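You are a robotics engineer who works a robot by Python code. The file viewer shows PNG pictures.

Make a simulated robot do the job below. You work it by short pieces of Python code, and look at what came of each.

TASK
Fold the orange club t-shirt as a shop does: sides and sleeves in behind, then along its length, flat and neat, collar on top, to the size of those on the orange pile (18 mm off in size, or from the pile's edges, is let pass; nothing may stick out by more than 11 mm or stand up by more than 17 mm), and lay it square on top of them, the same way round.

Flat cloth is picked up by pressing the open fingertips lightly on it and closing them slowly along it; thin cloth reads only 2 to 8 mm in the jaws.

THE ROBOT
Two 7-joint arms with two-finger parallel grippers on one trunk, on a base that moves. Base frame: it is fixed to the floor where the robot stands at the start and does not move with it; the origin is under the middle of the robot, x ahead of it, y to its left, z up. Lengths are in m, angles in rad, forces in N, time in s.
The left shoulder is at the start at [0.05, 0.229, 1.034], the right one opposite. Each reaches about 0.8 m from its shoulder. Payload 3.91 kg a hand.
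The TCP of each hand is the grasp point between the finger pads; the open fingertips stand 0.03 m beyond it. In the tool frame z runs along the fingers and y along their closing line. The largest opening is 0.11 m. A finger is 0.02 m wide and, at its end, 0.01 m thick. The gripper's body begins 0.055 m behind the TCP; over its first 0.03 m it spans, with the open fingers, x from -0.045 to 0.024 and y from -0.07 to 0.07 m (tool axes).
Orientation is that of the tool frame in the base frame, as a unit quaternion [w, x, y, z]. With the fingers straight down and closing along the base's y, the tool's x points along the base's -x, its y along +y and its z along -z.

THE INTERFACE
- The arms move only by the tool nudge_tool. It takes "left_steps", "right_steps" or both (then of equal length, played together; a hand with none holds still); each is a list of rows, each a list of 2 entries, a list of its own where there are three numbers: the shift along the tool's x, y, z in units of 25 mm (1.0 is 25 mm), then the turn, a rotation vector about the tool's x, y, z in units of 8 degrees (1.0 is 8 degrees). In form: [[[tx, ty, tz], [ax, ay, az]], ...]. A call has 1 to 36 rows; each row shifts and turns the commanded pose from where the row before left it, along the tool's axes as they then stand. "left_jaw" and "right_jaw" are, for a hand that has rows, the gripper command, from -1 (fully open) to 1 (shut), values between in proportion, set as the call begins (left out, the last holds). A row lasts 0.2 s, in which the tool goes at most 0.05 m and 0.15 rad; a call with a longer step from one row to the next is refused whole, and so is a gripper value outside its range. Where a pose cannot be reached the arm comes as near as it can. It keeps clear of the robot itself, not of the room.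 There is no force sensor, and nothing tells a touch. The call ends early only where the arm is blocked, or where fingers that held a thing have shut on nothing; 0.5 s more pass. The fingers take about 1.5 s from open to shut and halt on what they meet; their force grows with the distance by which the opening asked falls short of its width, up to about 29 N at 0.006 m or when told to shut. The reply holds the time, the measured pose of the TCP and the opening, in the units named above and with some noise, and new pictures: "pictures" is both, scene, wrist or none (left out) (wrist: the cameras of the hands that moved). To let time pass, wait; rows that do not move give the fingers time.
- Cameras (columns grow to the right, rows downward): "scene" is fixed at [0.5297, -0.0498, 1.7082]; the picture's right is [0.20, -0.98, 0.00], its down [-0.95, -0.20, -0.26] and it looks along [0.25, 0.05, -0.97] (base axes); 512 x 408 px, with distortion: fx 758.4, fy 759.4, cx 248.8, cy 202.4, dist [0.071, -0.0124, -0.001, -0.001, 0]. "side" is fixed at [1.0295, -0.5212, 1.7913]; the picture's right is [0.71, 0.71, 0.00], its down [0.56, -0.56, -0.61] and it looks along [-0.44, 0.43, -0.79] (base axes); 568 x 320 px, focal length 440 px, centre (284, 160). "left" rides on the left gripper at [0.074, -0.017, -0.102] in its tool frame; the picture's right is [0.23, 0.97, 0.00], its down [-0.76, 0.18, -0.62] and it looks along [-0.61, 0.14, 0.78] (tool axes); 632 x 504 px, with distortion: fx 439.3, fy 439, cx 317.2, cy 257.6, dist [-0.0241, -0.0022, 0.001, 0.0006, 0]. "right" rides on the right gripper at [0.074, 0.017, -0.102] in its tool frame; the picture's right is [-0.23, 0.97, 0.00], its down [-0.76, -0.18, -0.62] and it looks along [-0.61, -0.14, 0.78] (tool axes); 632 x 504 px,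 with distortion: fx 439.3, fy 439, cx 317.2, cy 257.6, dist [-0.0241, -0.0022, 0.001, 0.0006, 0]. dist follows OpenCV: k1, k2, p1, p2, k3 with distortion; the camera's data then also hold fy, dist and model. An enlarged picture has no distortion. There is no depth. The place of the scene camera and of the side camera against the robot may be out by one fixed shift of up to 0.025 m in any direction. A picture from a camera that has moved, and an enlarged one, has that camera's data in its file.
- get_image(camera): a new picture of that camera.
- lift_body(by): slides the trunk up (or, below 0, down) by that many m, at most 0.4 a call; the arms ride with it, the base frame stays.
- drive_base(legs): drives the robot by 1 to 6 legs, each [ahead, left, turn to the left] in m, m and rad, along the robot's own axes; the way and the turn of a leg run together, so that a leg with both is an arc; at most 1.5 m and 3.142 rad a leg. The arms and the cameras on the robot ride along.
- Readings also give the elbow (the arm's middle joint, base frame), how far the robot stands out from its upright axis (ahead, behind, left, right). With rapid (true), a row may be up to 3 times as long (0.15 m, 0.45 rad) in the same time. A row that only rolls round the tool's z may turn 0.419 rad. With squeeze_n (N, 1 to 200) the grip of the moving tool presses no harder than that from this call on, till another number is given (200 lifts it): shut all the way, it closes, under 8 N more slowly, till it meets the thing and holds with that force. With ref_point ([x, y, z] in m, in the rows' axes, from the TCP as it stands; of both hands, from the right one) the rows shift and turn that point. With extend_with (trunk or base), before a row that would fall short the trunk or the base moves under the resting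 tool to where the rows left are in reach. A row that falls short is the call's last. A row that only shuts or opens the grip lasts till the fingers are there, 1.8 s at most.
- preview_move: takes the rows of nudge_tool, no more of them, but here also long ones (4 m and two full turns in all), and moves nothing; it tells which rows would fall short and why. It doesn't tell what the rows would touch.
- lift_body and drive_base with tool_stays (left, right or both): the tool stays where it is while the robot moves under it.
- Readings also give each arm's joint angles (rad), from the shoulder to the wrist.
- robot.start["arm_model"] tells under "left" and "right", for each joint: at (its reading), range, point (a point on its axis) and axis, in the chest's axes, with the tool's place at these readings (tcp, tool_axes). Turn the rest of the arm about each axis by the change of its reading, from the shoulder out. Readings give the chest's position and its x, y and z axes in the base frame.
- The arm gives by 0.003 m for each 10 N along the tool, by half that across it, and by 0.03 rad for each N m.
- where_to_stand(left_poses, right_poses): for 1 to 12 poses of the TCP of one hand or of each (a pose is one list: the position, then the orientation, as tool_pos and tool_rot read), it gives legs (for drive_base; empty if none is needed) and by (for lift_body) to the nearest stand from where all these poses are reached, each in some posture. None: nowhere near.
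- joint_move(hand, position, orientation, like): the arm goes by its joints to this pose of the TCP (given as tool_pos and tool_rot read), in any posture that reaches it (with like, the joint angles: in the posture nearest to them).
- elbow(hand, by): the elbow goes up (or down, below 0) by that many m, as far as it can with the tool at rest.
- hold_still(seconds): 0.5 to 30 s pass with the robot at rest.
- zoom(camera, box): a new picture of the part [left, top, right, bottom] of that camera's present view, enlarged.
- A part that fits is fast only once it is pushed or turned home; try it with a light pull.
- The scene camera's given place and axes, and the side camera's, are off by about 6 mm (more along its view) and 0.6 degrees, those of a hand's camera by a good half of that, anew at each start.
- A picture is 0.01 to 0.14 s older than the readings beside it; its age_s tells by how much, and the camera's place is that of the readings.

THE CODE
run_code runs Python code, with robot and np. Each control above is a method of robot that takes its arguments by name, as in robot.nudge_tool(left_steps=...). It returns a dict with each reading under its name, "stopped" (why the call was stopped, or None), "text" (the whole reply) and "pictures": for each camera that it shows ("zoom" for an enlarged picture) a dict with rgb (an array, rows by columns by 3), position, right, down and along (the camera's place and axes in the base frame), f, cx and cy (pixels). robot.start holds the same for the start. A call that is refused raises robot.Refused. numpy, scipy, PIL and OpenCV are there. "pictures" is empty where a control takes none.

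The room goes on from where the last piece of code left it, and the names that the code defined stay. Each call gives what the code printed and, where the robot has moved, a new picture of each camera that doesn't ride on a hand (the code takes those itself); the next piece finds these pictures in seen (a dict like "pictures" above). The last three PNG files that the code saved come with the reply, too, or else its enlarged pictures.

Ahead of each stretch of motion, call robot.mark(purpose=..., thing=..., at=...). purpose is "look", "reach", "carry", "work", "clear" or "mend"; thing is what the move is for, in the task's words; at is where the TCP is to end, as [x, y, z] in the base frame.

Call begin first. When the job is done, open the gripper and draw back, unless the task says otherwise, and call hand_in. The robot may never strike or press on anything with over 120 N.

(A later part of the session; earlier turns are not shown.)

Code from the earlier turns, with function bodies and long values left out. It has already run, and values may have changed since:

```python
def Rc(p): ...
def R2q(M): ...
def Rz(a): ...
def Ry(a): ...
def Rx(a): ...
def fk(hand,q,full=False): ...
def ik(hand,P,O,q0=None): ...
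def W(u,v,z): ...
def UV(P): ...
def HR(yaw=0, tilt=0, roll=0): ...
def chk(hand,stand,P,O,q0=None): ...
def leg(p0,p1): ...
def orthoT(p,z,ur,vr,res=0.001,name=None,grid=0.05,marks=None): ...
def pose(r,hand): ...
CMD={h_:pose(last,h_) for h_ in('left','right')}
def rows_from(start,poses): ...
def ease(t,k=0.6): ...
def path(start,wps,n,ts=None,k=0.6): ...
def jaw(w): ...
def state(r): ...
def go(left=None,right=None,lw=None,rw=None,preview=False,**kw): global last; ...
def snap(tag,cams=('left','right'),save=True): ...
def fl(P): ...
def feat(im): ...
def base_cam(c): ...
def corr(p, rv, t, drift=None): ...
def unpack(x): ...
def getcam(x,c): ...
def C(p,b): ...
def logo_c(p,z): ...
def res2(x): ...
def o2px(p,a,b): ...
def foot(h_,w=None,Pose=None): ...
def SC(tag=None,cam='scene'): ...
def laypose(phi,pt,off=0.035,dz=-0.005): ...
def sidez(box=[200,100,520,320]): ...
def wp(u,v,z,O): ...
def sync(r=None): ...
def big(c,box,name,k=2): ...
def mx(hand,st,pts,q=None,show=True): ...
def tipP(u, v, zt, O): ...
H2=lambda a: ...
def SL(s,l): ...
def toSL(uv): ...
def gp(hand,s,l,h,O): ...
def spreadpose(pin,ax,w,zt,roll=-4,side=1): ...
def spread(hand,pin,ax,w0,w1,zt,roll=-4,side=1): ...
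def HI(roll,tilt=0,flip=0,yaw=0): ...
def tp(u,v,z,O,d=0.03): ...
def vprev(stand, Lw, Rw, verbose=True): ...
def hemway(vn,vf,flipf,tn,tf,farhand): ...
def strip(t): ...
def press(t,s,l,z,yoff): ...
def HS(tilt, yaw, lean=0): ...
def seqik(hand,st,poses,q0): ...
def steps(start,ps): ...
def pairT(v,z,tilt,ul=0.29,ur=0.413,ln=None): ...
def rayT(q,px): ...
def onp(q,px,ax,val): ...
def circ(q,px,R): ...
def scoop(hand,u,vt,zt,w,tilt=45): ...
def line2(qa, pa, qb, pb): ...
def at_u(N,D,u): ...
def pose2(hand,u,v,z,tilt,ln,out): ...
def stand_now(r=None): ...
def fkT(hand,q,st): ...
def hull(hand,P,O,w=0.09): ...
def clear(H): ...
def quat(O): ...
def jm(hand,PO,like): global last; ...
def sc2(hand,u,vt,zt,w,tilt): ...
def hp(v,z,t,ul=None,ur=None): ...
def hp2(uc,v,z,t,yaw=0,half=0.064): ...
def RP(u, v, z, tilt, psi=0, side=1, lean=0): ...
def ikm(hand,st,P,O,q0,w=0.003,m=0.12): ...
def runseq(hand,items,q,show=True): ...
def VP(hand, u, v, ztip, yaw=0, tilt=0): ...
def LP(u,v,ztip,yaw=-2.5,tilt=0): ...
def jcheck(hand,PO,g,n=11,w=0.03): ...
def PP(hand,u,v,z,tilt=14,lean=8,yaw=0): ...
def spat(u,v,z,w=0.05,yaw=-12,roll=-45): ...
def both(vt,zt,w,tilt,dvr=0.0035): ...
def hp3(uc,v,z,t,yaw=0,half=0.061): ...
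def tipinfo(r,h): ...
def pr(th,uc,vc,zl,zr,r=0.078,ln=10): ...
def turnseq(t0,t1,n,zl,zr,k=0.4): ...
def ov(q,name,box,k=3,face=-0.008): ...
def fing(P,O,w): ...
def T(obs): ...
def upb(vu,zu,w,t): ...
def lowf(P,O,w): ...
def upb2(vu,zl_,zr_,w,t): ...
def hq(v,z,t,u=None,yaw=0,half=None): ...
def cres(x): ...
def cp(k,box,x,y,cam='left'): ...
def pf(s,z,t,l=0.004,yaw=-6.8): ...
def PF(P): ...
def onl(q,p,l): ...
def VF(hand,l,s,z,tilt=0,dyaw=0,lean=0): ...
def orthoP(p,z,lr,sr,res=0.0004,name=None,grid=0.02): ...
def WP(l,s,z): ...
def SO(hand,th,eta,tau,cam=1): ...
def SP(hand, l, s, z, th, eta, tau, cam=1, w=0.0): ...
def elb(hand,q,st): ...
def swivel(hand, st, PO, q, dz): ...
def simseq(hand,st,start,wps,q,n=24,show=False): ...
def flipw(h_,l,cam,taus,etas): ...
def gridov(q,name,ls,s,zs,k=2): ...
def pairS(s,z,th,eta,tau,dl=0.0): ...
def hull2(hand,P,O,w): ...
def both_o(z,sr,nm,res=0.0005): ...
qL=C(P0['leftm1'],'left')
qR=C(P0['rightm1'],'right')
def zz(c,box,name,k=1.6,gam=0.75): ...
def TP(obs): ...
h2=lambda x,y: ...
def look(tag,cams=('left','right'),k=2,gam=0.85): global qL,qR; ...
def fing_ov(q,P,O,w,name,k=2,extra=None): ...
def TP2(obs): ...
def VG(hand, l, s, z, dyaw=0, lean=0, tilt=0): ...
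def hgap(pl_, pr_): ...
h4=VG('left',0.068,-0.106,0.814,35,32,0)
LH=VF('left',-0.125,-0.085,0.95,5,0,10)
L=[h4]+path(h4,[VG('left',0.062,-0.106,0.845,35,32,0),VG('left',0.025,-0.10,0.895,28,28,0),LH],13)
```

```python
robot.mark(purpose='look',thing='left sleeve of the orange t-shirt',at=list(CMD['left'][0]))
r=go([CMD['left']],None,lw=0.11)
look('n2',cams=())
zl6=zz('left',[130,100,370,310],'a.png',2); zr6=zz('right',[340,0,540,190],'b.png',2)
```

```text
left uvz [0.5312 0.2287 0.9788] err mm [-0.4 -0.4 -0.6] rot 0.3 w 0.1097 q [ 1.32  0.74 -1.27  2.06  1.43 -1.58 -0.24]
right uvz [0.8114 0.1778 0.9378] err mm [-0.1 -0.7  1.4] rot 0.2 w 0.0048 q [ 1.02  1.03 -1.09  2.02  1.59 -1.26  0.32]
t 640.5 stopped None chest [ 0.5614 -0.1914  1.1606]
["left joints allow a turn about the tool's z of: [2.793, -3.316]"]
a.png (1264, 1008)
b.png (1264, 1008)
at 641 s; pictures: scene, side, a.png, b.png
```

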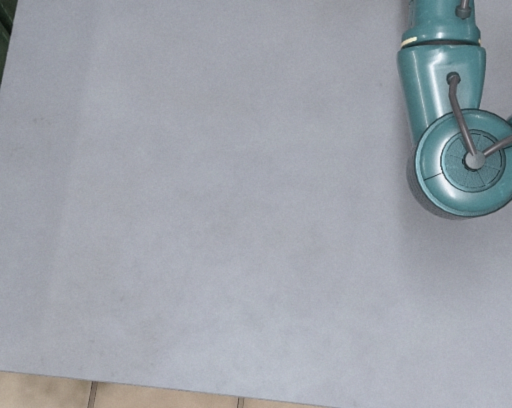

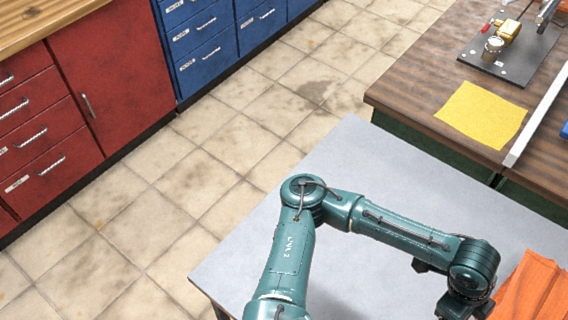

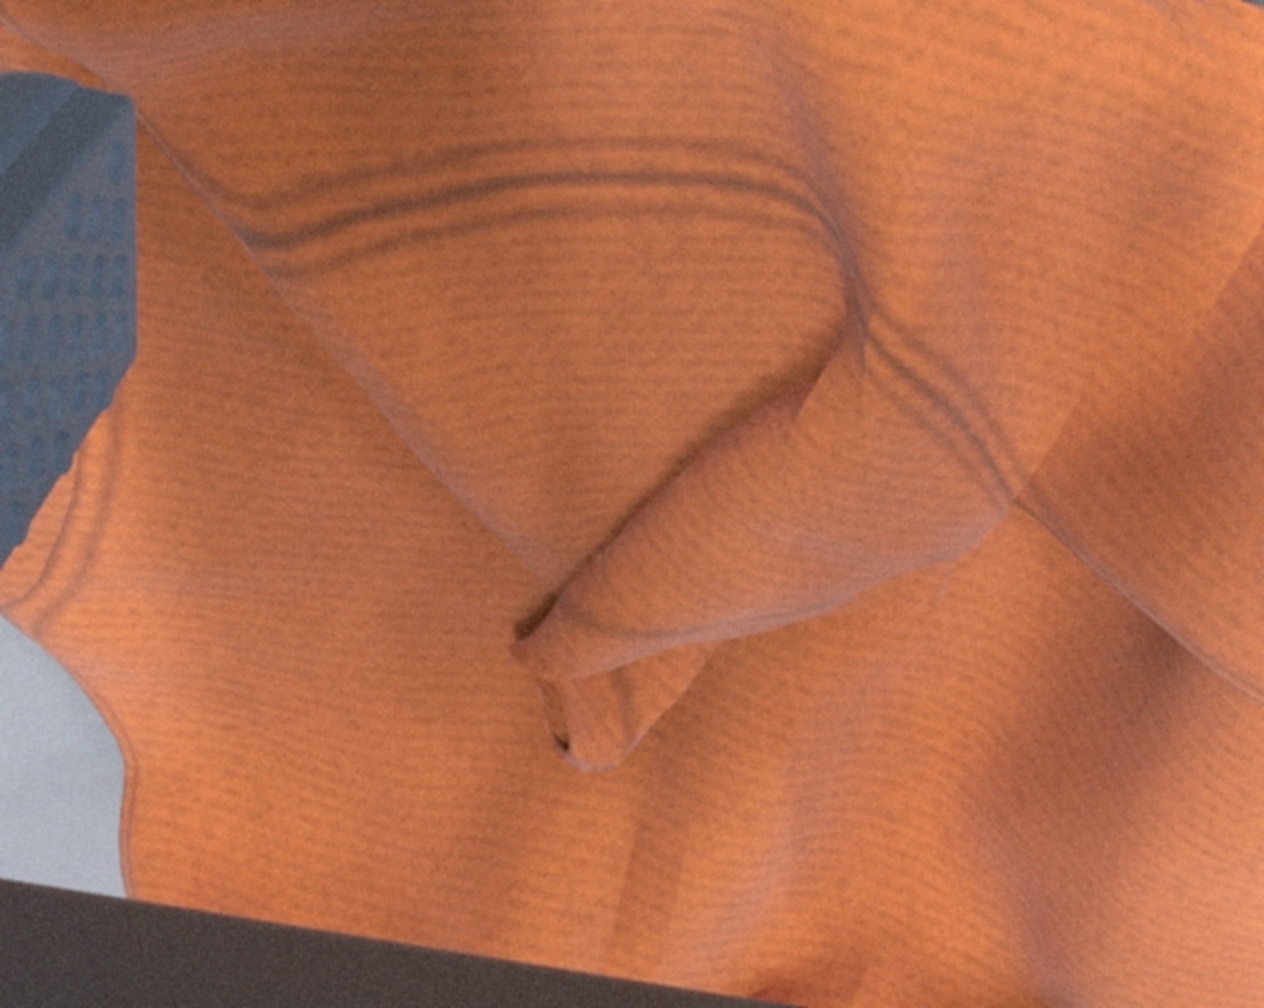

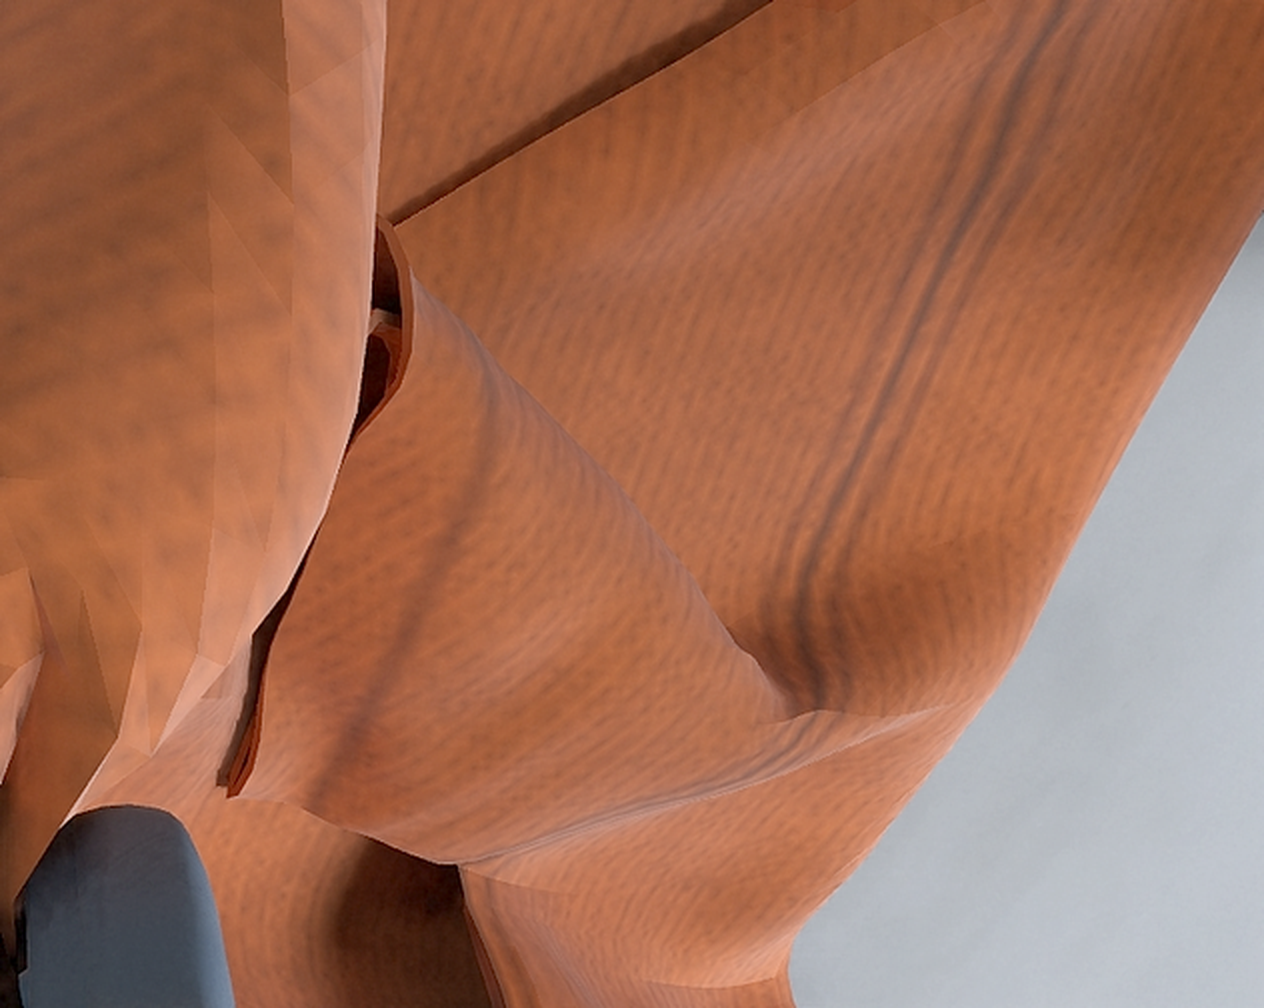

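```python
r1=VG('right',-0.028,-0.115,0.850,-38,20,0)
robot.mark(purpose='mend',thing='right sleeve of the orange t-shirt',at=list(r1[0]))
R=path(CMD['right'],[VG('right',0.10,-0.098,0.925,-56,26,4),VG('right',0.045,-0.104,0.920,-50,24,2),VG('right',-0.002,-0.110,0.888,-43,22,0),r1],12)
print(steps(CMD['right'],R),min(hgap(CMD['left'],p) for p in R))
r=go(None,R)
look('n3')
```

```text
(np.float64(0.0232), 0.047) 0.052
left uvz [0.5313 0.2287 0.9788] err mm [-0.3 -0.5 -0.6] rot 0.3 w 0.1097 q [ 1.33  0.74 -1.26  2.06  1.43 -1.58 -0.24]
right uvz [0.6384 0.1847 0.8794] err mm [-0.4 -1.   1.2] rot 0.2 w 0.0048 q [ 1.09  0.48 -1.36  1.9   1.26 -1.35  0.38]
t 643.4 stopped None chest [ 0.5612 -0.1915  1.1582]
["right joints allow a turn about the tool's z of: [2.967, -3.316]"]
at 644 s; pictures: scene, side, left.png, right.png
```

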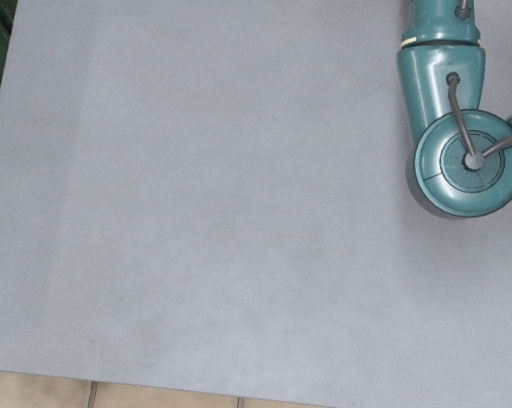

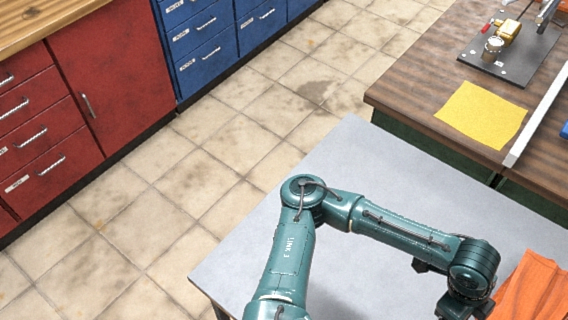

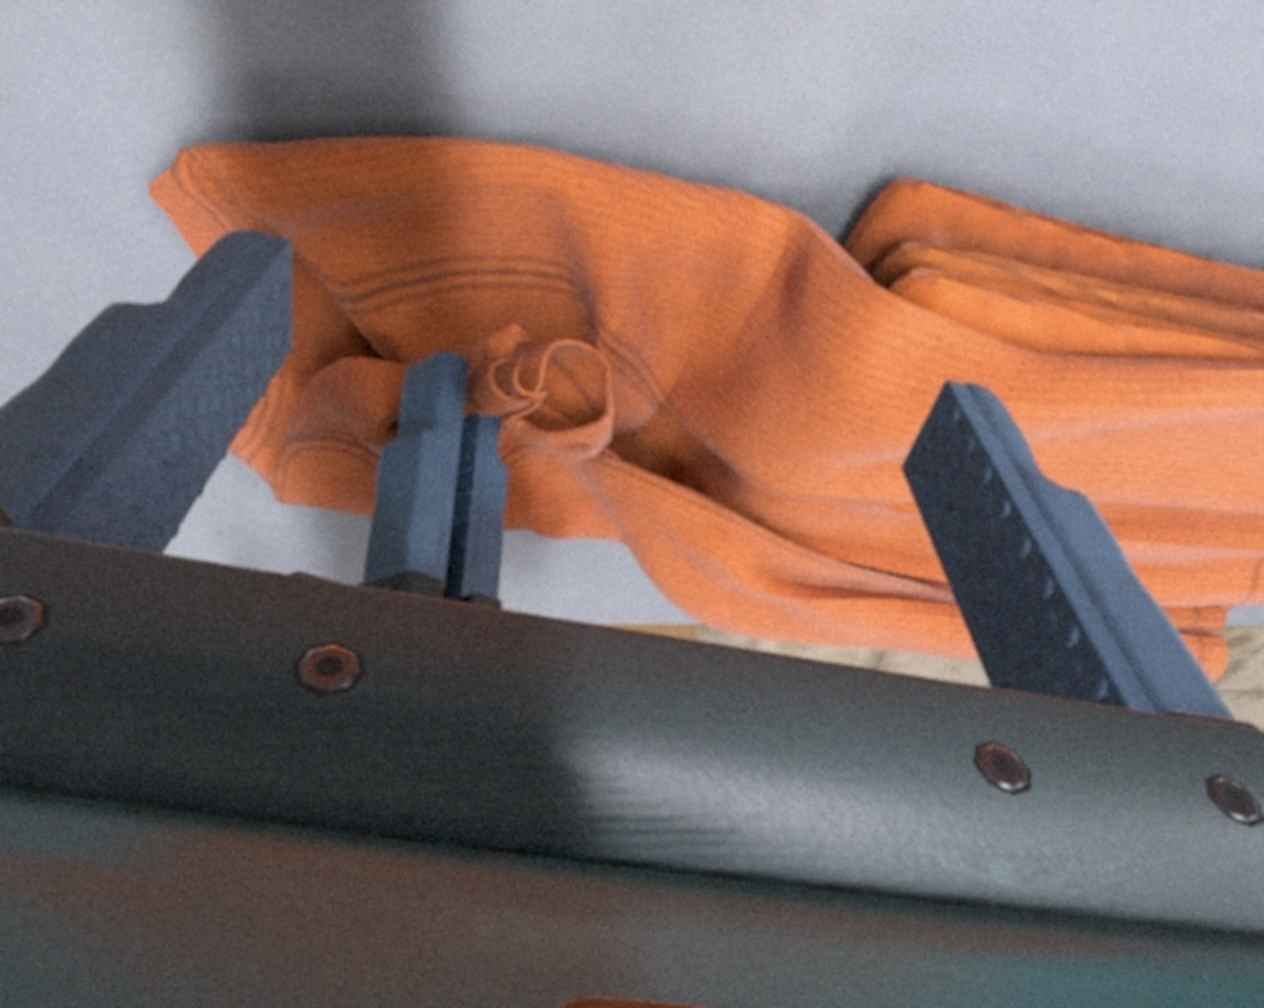

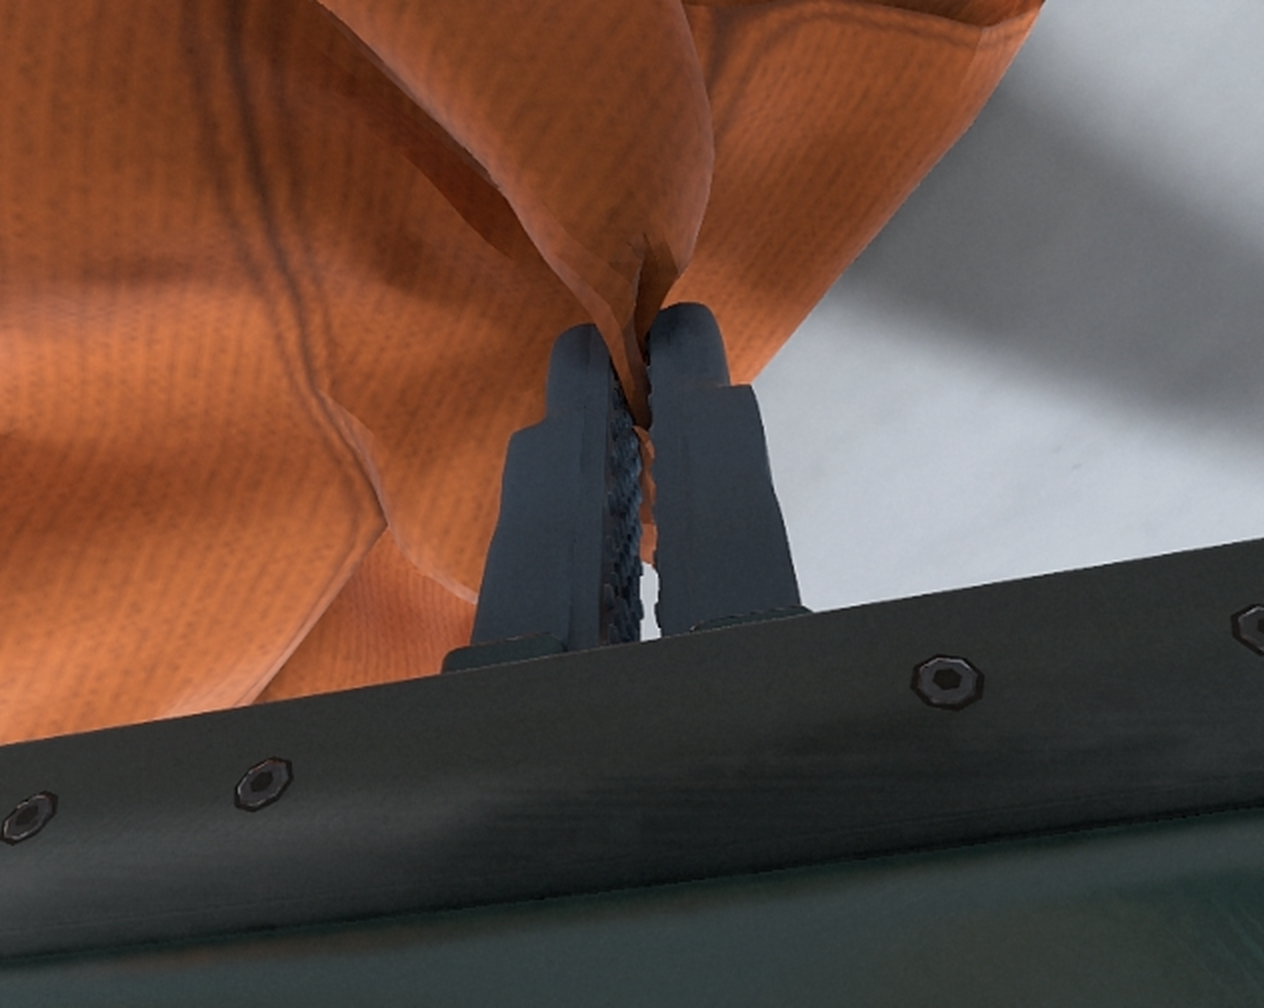

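```python
for px in[(280,500),(350,511),(510,530),(620,540),(690,618),(800,637),(960,652)]:
    print(px,[PF(onp(qL,h2(*px),2,z)).round(3).tolist() for z in((0.812,0.822) if px[0]<650 else (0.868,0.878))])
print('P',TP2([(qL,h2(600,452)),(qR,h2(386,525))]))
for px in[(235,30),(270,220),(320,400)]: print('seam',[PF(onp(qR,h2(*px),2,z)).round(3).tolist() for z in(0.82,0.83,0.84)])
zl7=zz('left',[110,140,350,300],'a.png',2)
```

```text
(280, 500) [[0.087, -0.185, 0.812], [0.075, -0.182, 0.822]]
(350, 511) [[0.089, -0.156, 0.812], [0.077, -0.154, 0.822]]
(510, 530) [[0.09, -0.086, 0.812], [0.078, -0.087, 0.822]]
(620, 540) [[0.089, -0.035, 0.812], [0.077, -0.038, 0.822]]
(690, 618) [[0.066, -0.012, 0.868], [0.052, -0.017, 0.878]]
(800, 637) [[0.073, 0.038, 0.868], [0.058, 0.031, 0.878]]
(960, 652) [[0.073, 0.114, 0.868], [0.059, 0.103, 0.878]]
P (array([-0.0069, -0.0644,  0.8526]), [0.0006, 0.0006])
seam [[0.043, -0.12, 0.82], [0.044, -0.124, 0.83], [0.045, -0.127, 0.84]]
seam [[0.027, -0.095, 0.82], [0.029, -0.1, 0.83], [0.032, -0.106, 0.84]]
seam [[0.002, -0.062, 0.82], [0.007, -0.07, 0.83], [0.011, -0.078, 0.84]]
a.png (1264, 1008)
at 644 s; pictures: a.png
```

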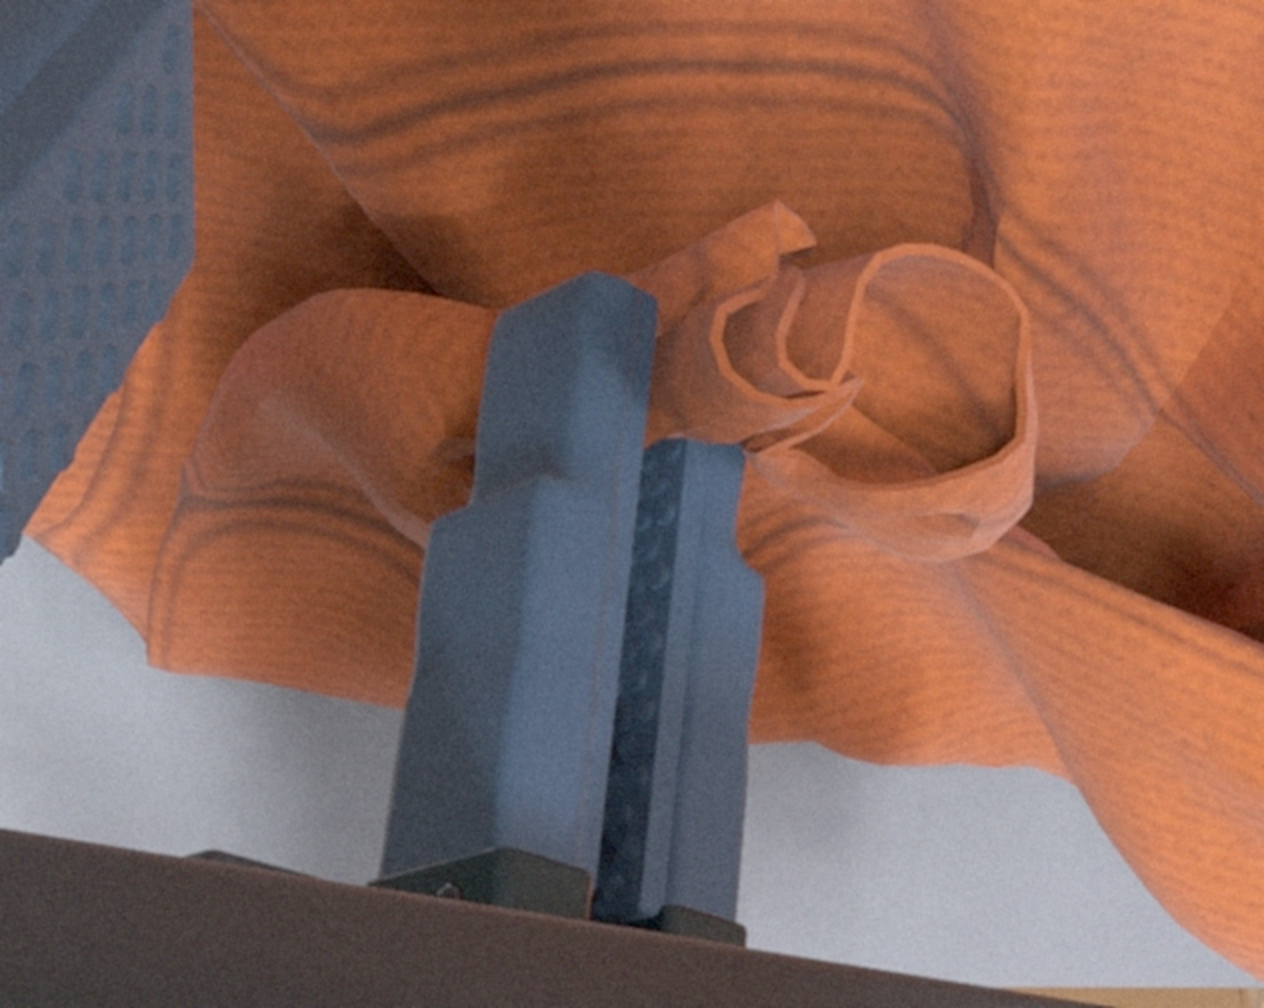

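```python
r2=VG('right',-0.042,-0.099,0.824,-40,18,0)
robot.mark(purpose='mend',thing='right sleeve of the orange t-shirt',at=list(r2[0]))
R=path(CMD['right'],[VG('right',-0.029,-0.088,0.857,-42,19,0),VG('right',-0.037,-0.090,0.838,-42,18,0),r2],8)
print(steps(CMD['right'],R),min(hgap(CMD['left'],p) for p in R))
r=go(None,R)
RH=VF('right',0.105,-0.085,0.95,0,0,5)
robot.mark(purpose='clear',thing='right sleeve of the orange t-shirt',at=list(RH[0]))
R=[r2,r2]+path(r2,[VG('right',-0.038,-0.099,0.858,-40,18,0),VG('right',0.0,-0.095,0.91,-28,14,0),RH],12)
print(steps(CMD['right'],R),min(hgap(CMD['left'],p) for p in R))
r=go(None,R[:5],rw=0.04); r=go(None,R[5:],rw=0.11)
look('n4'); both_o(0.812,(-0.24,0.10),'c.png')
```

```text
(np.float64(0.0143), 0.023) 0.029
left uvz [0.5312 0.2287 0.9788] err mm [-0.4 -0.4 -0.6] rot 0.3 w 0.1097 q [ 1.33  0.74 -1.26  2.06  1.43 -1.58 -0.24]
right uvz [0.6261 0.2028 0.8539] err mm [-0.3 -0.9  1.4] rot 0.1 w 0.0048 q [ 1.08  0.39 -1.39  1.77  1.22 -1.34  0.38]
t 645.5 stopped None chest [ 0.5612 -0.1914  1.1582]
["right joints allow a turn about the tool's z of: [3.142, -3.491]"]
(np.float64(0.0207), 0.095) 0.029
left uvz [0.5312 0.2287 0.9787] err mm [-0.4 -0.4 -0.7] rot 0.3 w 0.1097 q [ 1.32  0.74 -1.27  2.06  1.43 -1.58 -0.24]
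right uvz [0.6377 0.2014 0.9082] err mm [-0.2 -1.3  1.4] rot 0.1 w 0.0398 q [ 1.18  0.42 -1.34  1.84  1.32 -1.44  0.36]
t 647.7 stopped None chest [ 0.5613 -0.1913  1.1601]
["right joints allow a turn about the tool's z of: [2.967, -3.316]"]
left uvz [0.5311 0.2287 0.9787] err mm [-0.5 -0.4 -0.7] rot 0.3 w 0.1097 q [ 1.32  0.74 -1.27  2.06  1.43 -1.58 -0.24]
right uvz [0.7666 0.1969 0.9809] err mm [-0.6 -0.5  1. ] rot 0.6 w 0.11 q [ 1.36  0.68 -1.28  1.92  1.5  -1.7  -0.42]
t 650.0 stopped None chest [ 0.5612 -0.1913  1.1602]
["right joints allow a turn about the tool's z of: [3.491, -2.443]"]
at 650 s; pictures: scene, side, left.png, right.png, c.png
```

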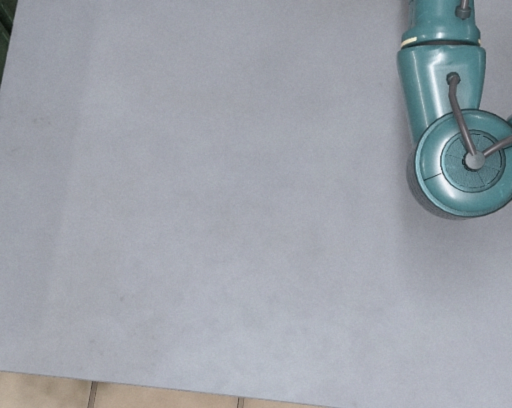

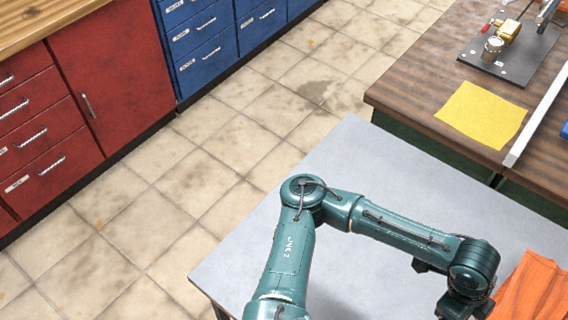

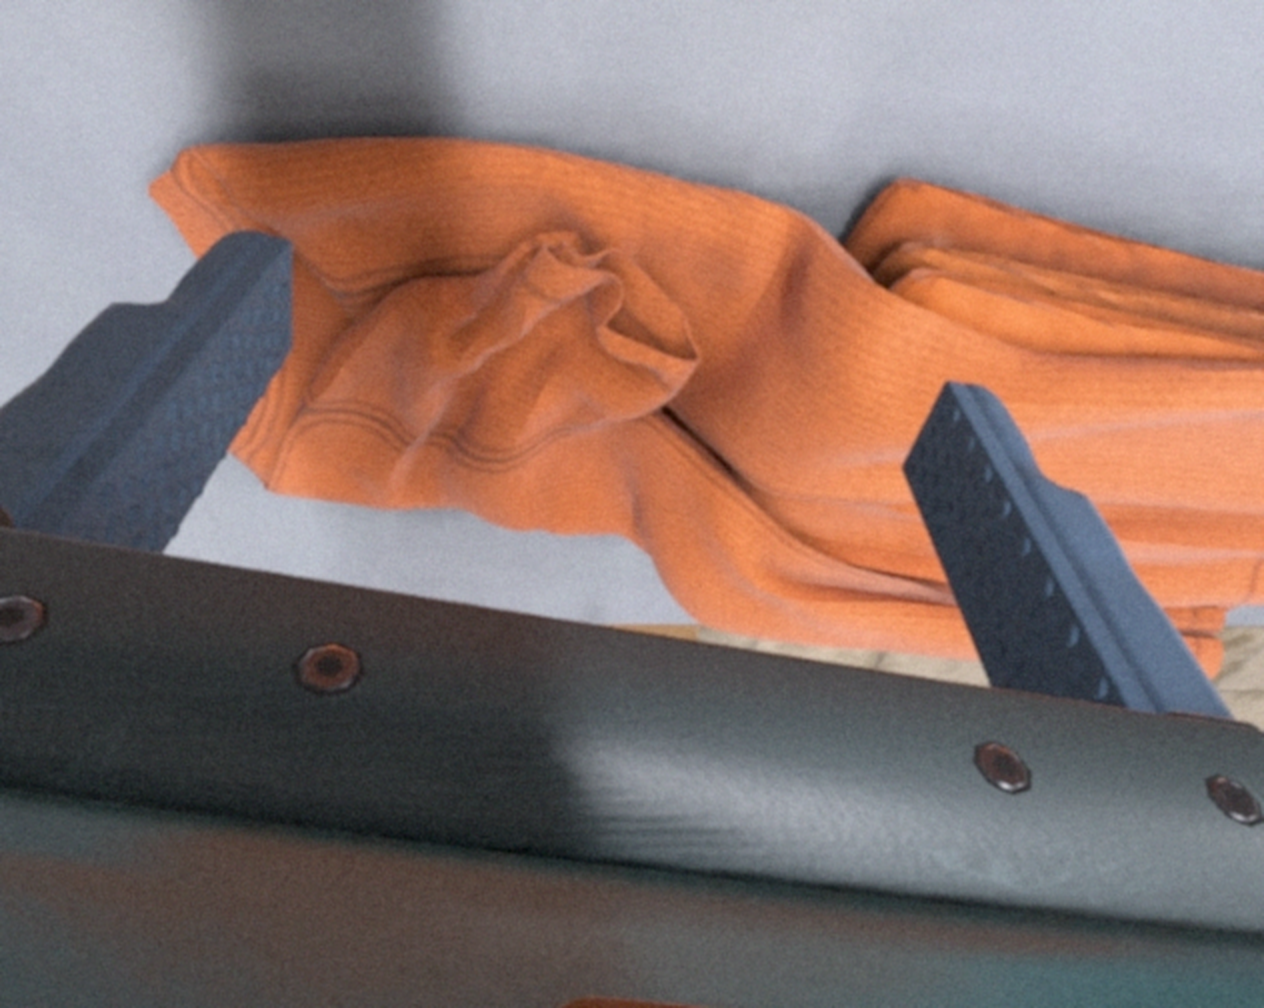

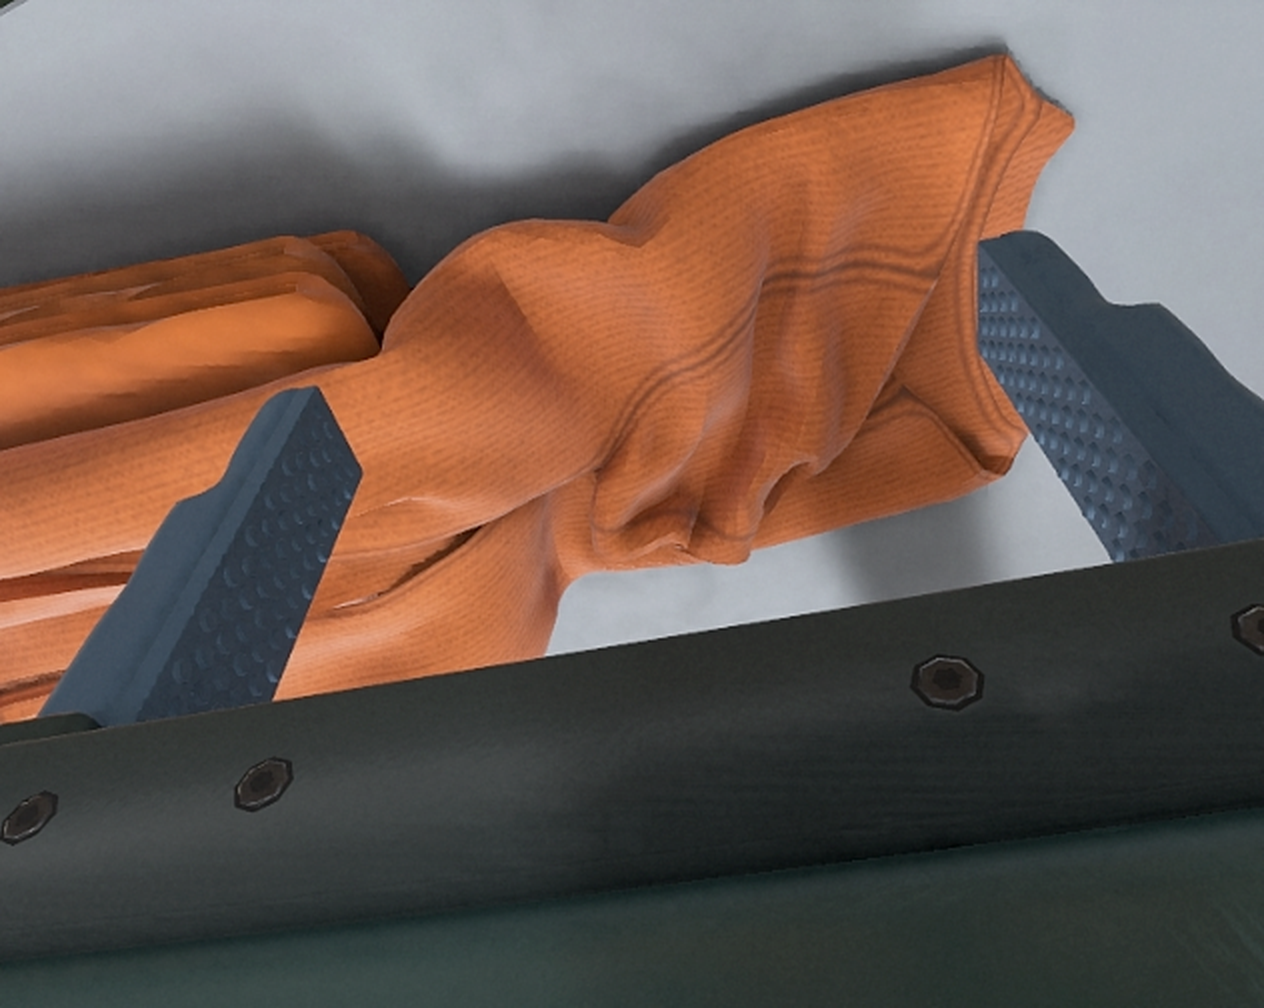

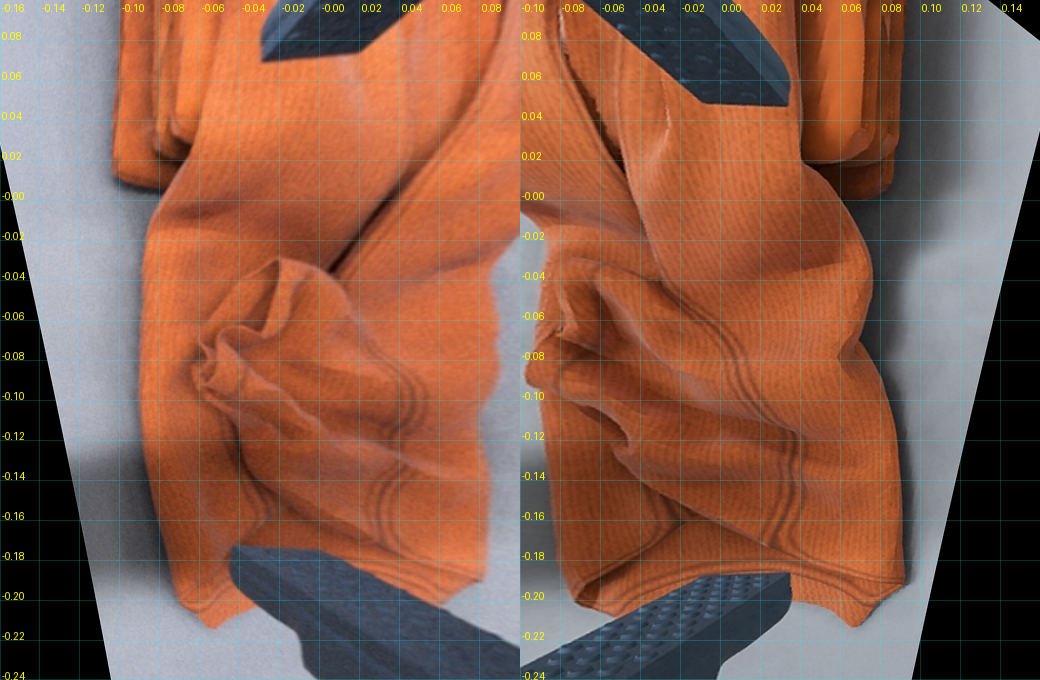

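```python
both_o(0.866,(-0.06,0.27),'a.png')
zS=big('side',[448,200,568,320],'b.png',2)
for nm,a,b in [('R shoulder',(268,490),(1004,55)),('R A',(303,418),(938,275)),('seam ridge',(430,437),(765,290)),('seam low',(492,465),(700,362)),('P',(655,412),(595,470)),('cuff tip',(545,237),(745,560)),('cuff mid',(598,332),(690,515)),('Cl',(695,362),(598,530))]:
    print(nm,TP2([(qL,h2(*a)),(qR,h2(*b))]))
```

```text
R shoulder (array([ 0.0891, -0.1926,  0.8057]), [0.0012, 0.0012])
R A (array([ 0.0292, -0.1713,  0.8187]), [0.0003, 0.0003])
seam ridge (array([ 0.0345, -0.1198,  0.8148]), [0.0039, 0.0039])
seam low (array([ 0.0254, -0.0948,  0.8349]), [0.0041, 0.0041])
P (array([-0.012 , -0.0449,  0.8343]), [0.0005, 0.0005])
cuff tip (array([-0.0739, -0.0928,  0.8331]), [0.0008, 0.0008])
cuff mid (array([-0.0431, -0.0732,  0.834 ]), [0.0018, 0.0018])
Cl (array([-0.0394, -0.0385,  0.8371]), [0.0011, 0.0011])
at 650 s; pictures: a.png, b.png
```

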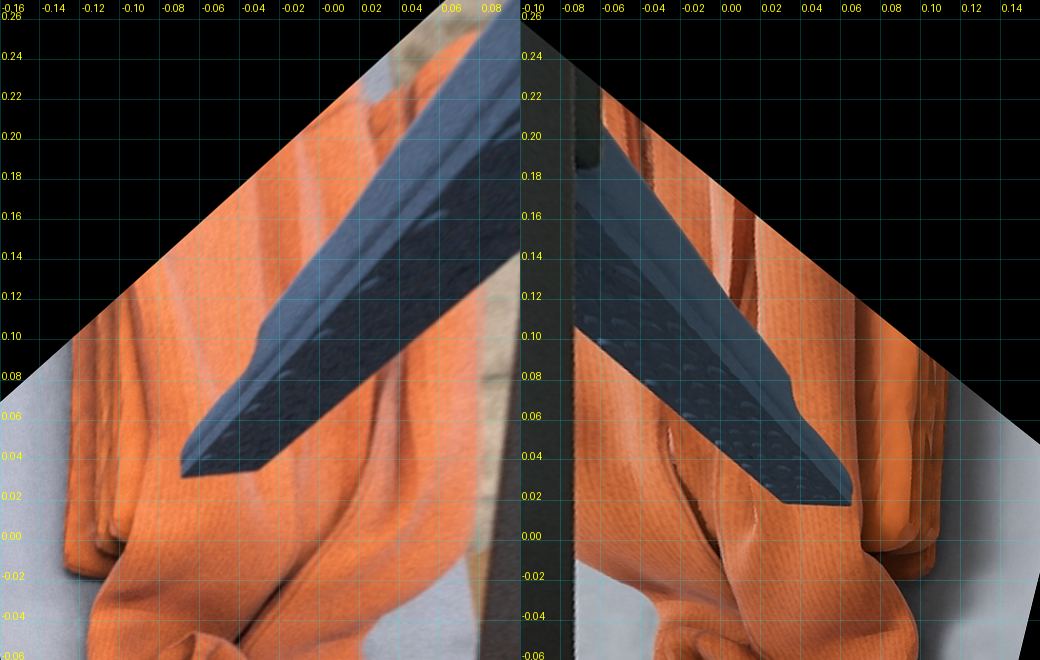

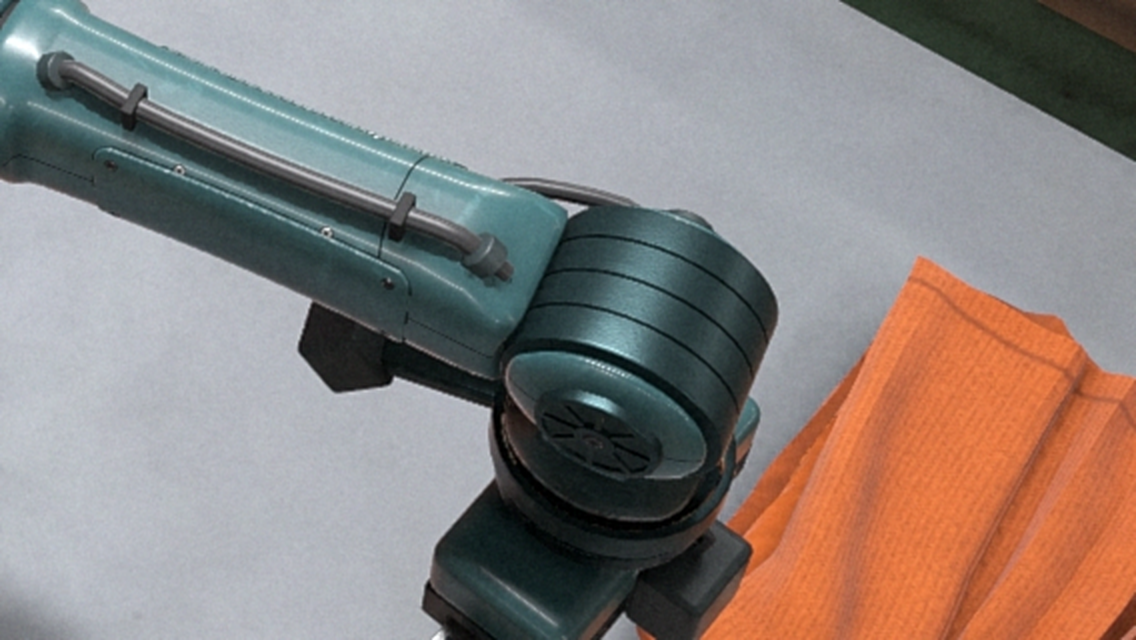

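```python
a0=VF('left',-0.050,-0.166,0.850,0,0,22); a1=VF('left',-0.048,-0.166,0.8095,0,0,22); a2=VF('left',-0.067,-0.175,0.809,0,0,22); a3=VF('left',-0.072,-0.170,0.87,0,0,18)
b0=VF('right',0.040,-0.100,0.862,6,0,22); b1=VF('right',0.038,-0.100,0.8165,6,0,22); b2=VF('right',0.066,-0.100,0.8155,6,0,22); b3=VF('right',0.072,-0.098,0.875,4,0,18)
robot.mark(purpose='mend',thing='side folds of the orange t-shirt',at=list(b2[0]))
L=path(CMD['left'],[a0],8,k=0.4); R=path(CMD['right'],[b0],8,k=0.4)
print(steps(CMD['left'],L),steps(CMD['right'],R),hgap(a1,b1))
r=go(L,R,lw=0.0,rw=0.06)
L=path(a0,[a1],4)+path(a1,[a2],5)+path(a2,[a3],4); R=path(b0,[b1],4)+path(b1,[b2],5)+path(b2,[b3],4)
r=go(L,R)
L=path(a3,[VF('left',-0.095,-0.10,0.94,0,0,5)],5); R=path(b3,[VF('right',0.095,-0.07,0.945,0,0,5)],5)
r=go(L,R,lw=0.11,rw=0.10)
look('n5'); both_o(0.812,(-0.24,0.10),'c.png')
```

```text
(np.float64(0.0221), 0.034) (np.float64(0.0163), 0.048) 0.068
left uvz [0.5881 0.1419 0.8772] err mm [-0.3  0.3 -0.6] rot 0.4 w 0.0 q [ 1.05  0.67 -1.4   2.17  1.16 -1.27 -0.07]
right uvz [0.7088 0.1867 0.891 ] err mm [-0.  -1.   1.3] rot 0.4 w 0.0595 q [ 1.09  0.72 -1.32  2.02  1.27 -1.25 -0.42]
t 652.1 stopped None chest [ 0.5614 -0.1914  1.1594]
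["left joints allow a turn about the tool's z of: [3.142, -3.491]", "right joints allow a turn about the tool's z of: [3.84, -2.618]"]
left uvz [0.567  0.1407 0.898 ] err mm [-1.1  0.2 -0.5] rot 0.3 w 0.0 q [ 1.1   0.7  -1.37  2.23  1.23 -1.38 -0.05]
right uvz [0.7386 0.1852 0.905 ] err mm [-0.4 -1.1  1.5] rot 0.3 w 0.0595 q [ 1.15  0.77 -1.32  2.02  1.35 -1.34 -0.45]
t 655.2 stopped None chest [ 0.5611 -0.1911  1.1586]
["left joints allow a turn about the tool's z of: [2.967, -3.316]", "right joints allow a turn about the tool's z of: [3.491, -2.443]"]
left uvz [0.5613 0.2121 0.9692] err mm [-0.7 -0.  -0.7] rot 0.4 w 0.1096 q [ 1.34  0.58 -1.31  1.98  1.46 -1.68 -0.15]
right uvz [0.7593 0.2124 0.9769] err mm [-0.2 -1.3  2. ] rot 0.3 w 0.0994 q [ 1.37  0.63 -1.3   1.85  1.49 -1.68 -0.44]
t 656.8 stopped None chest [ 0.5613 -0.1912  1.1586]
["left joints allow a turn about the tool's z of: [2.793, -3.142]", "right joints allow a turn about the tool's z of: [3.491, -2.443]"]
at 657 s; pictures: scene, side, left.png, right.png, c.png
```

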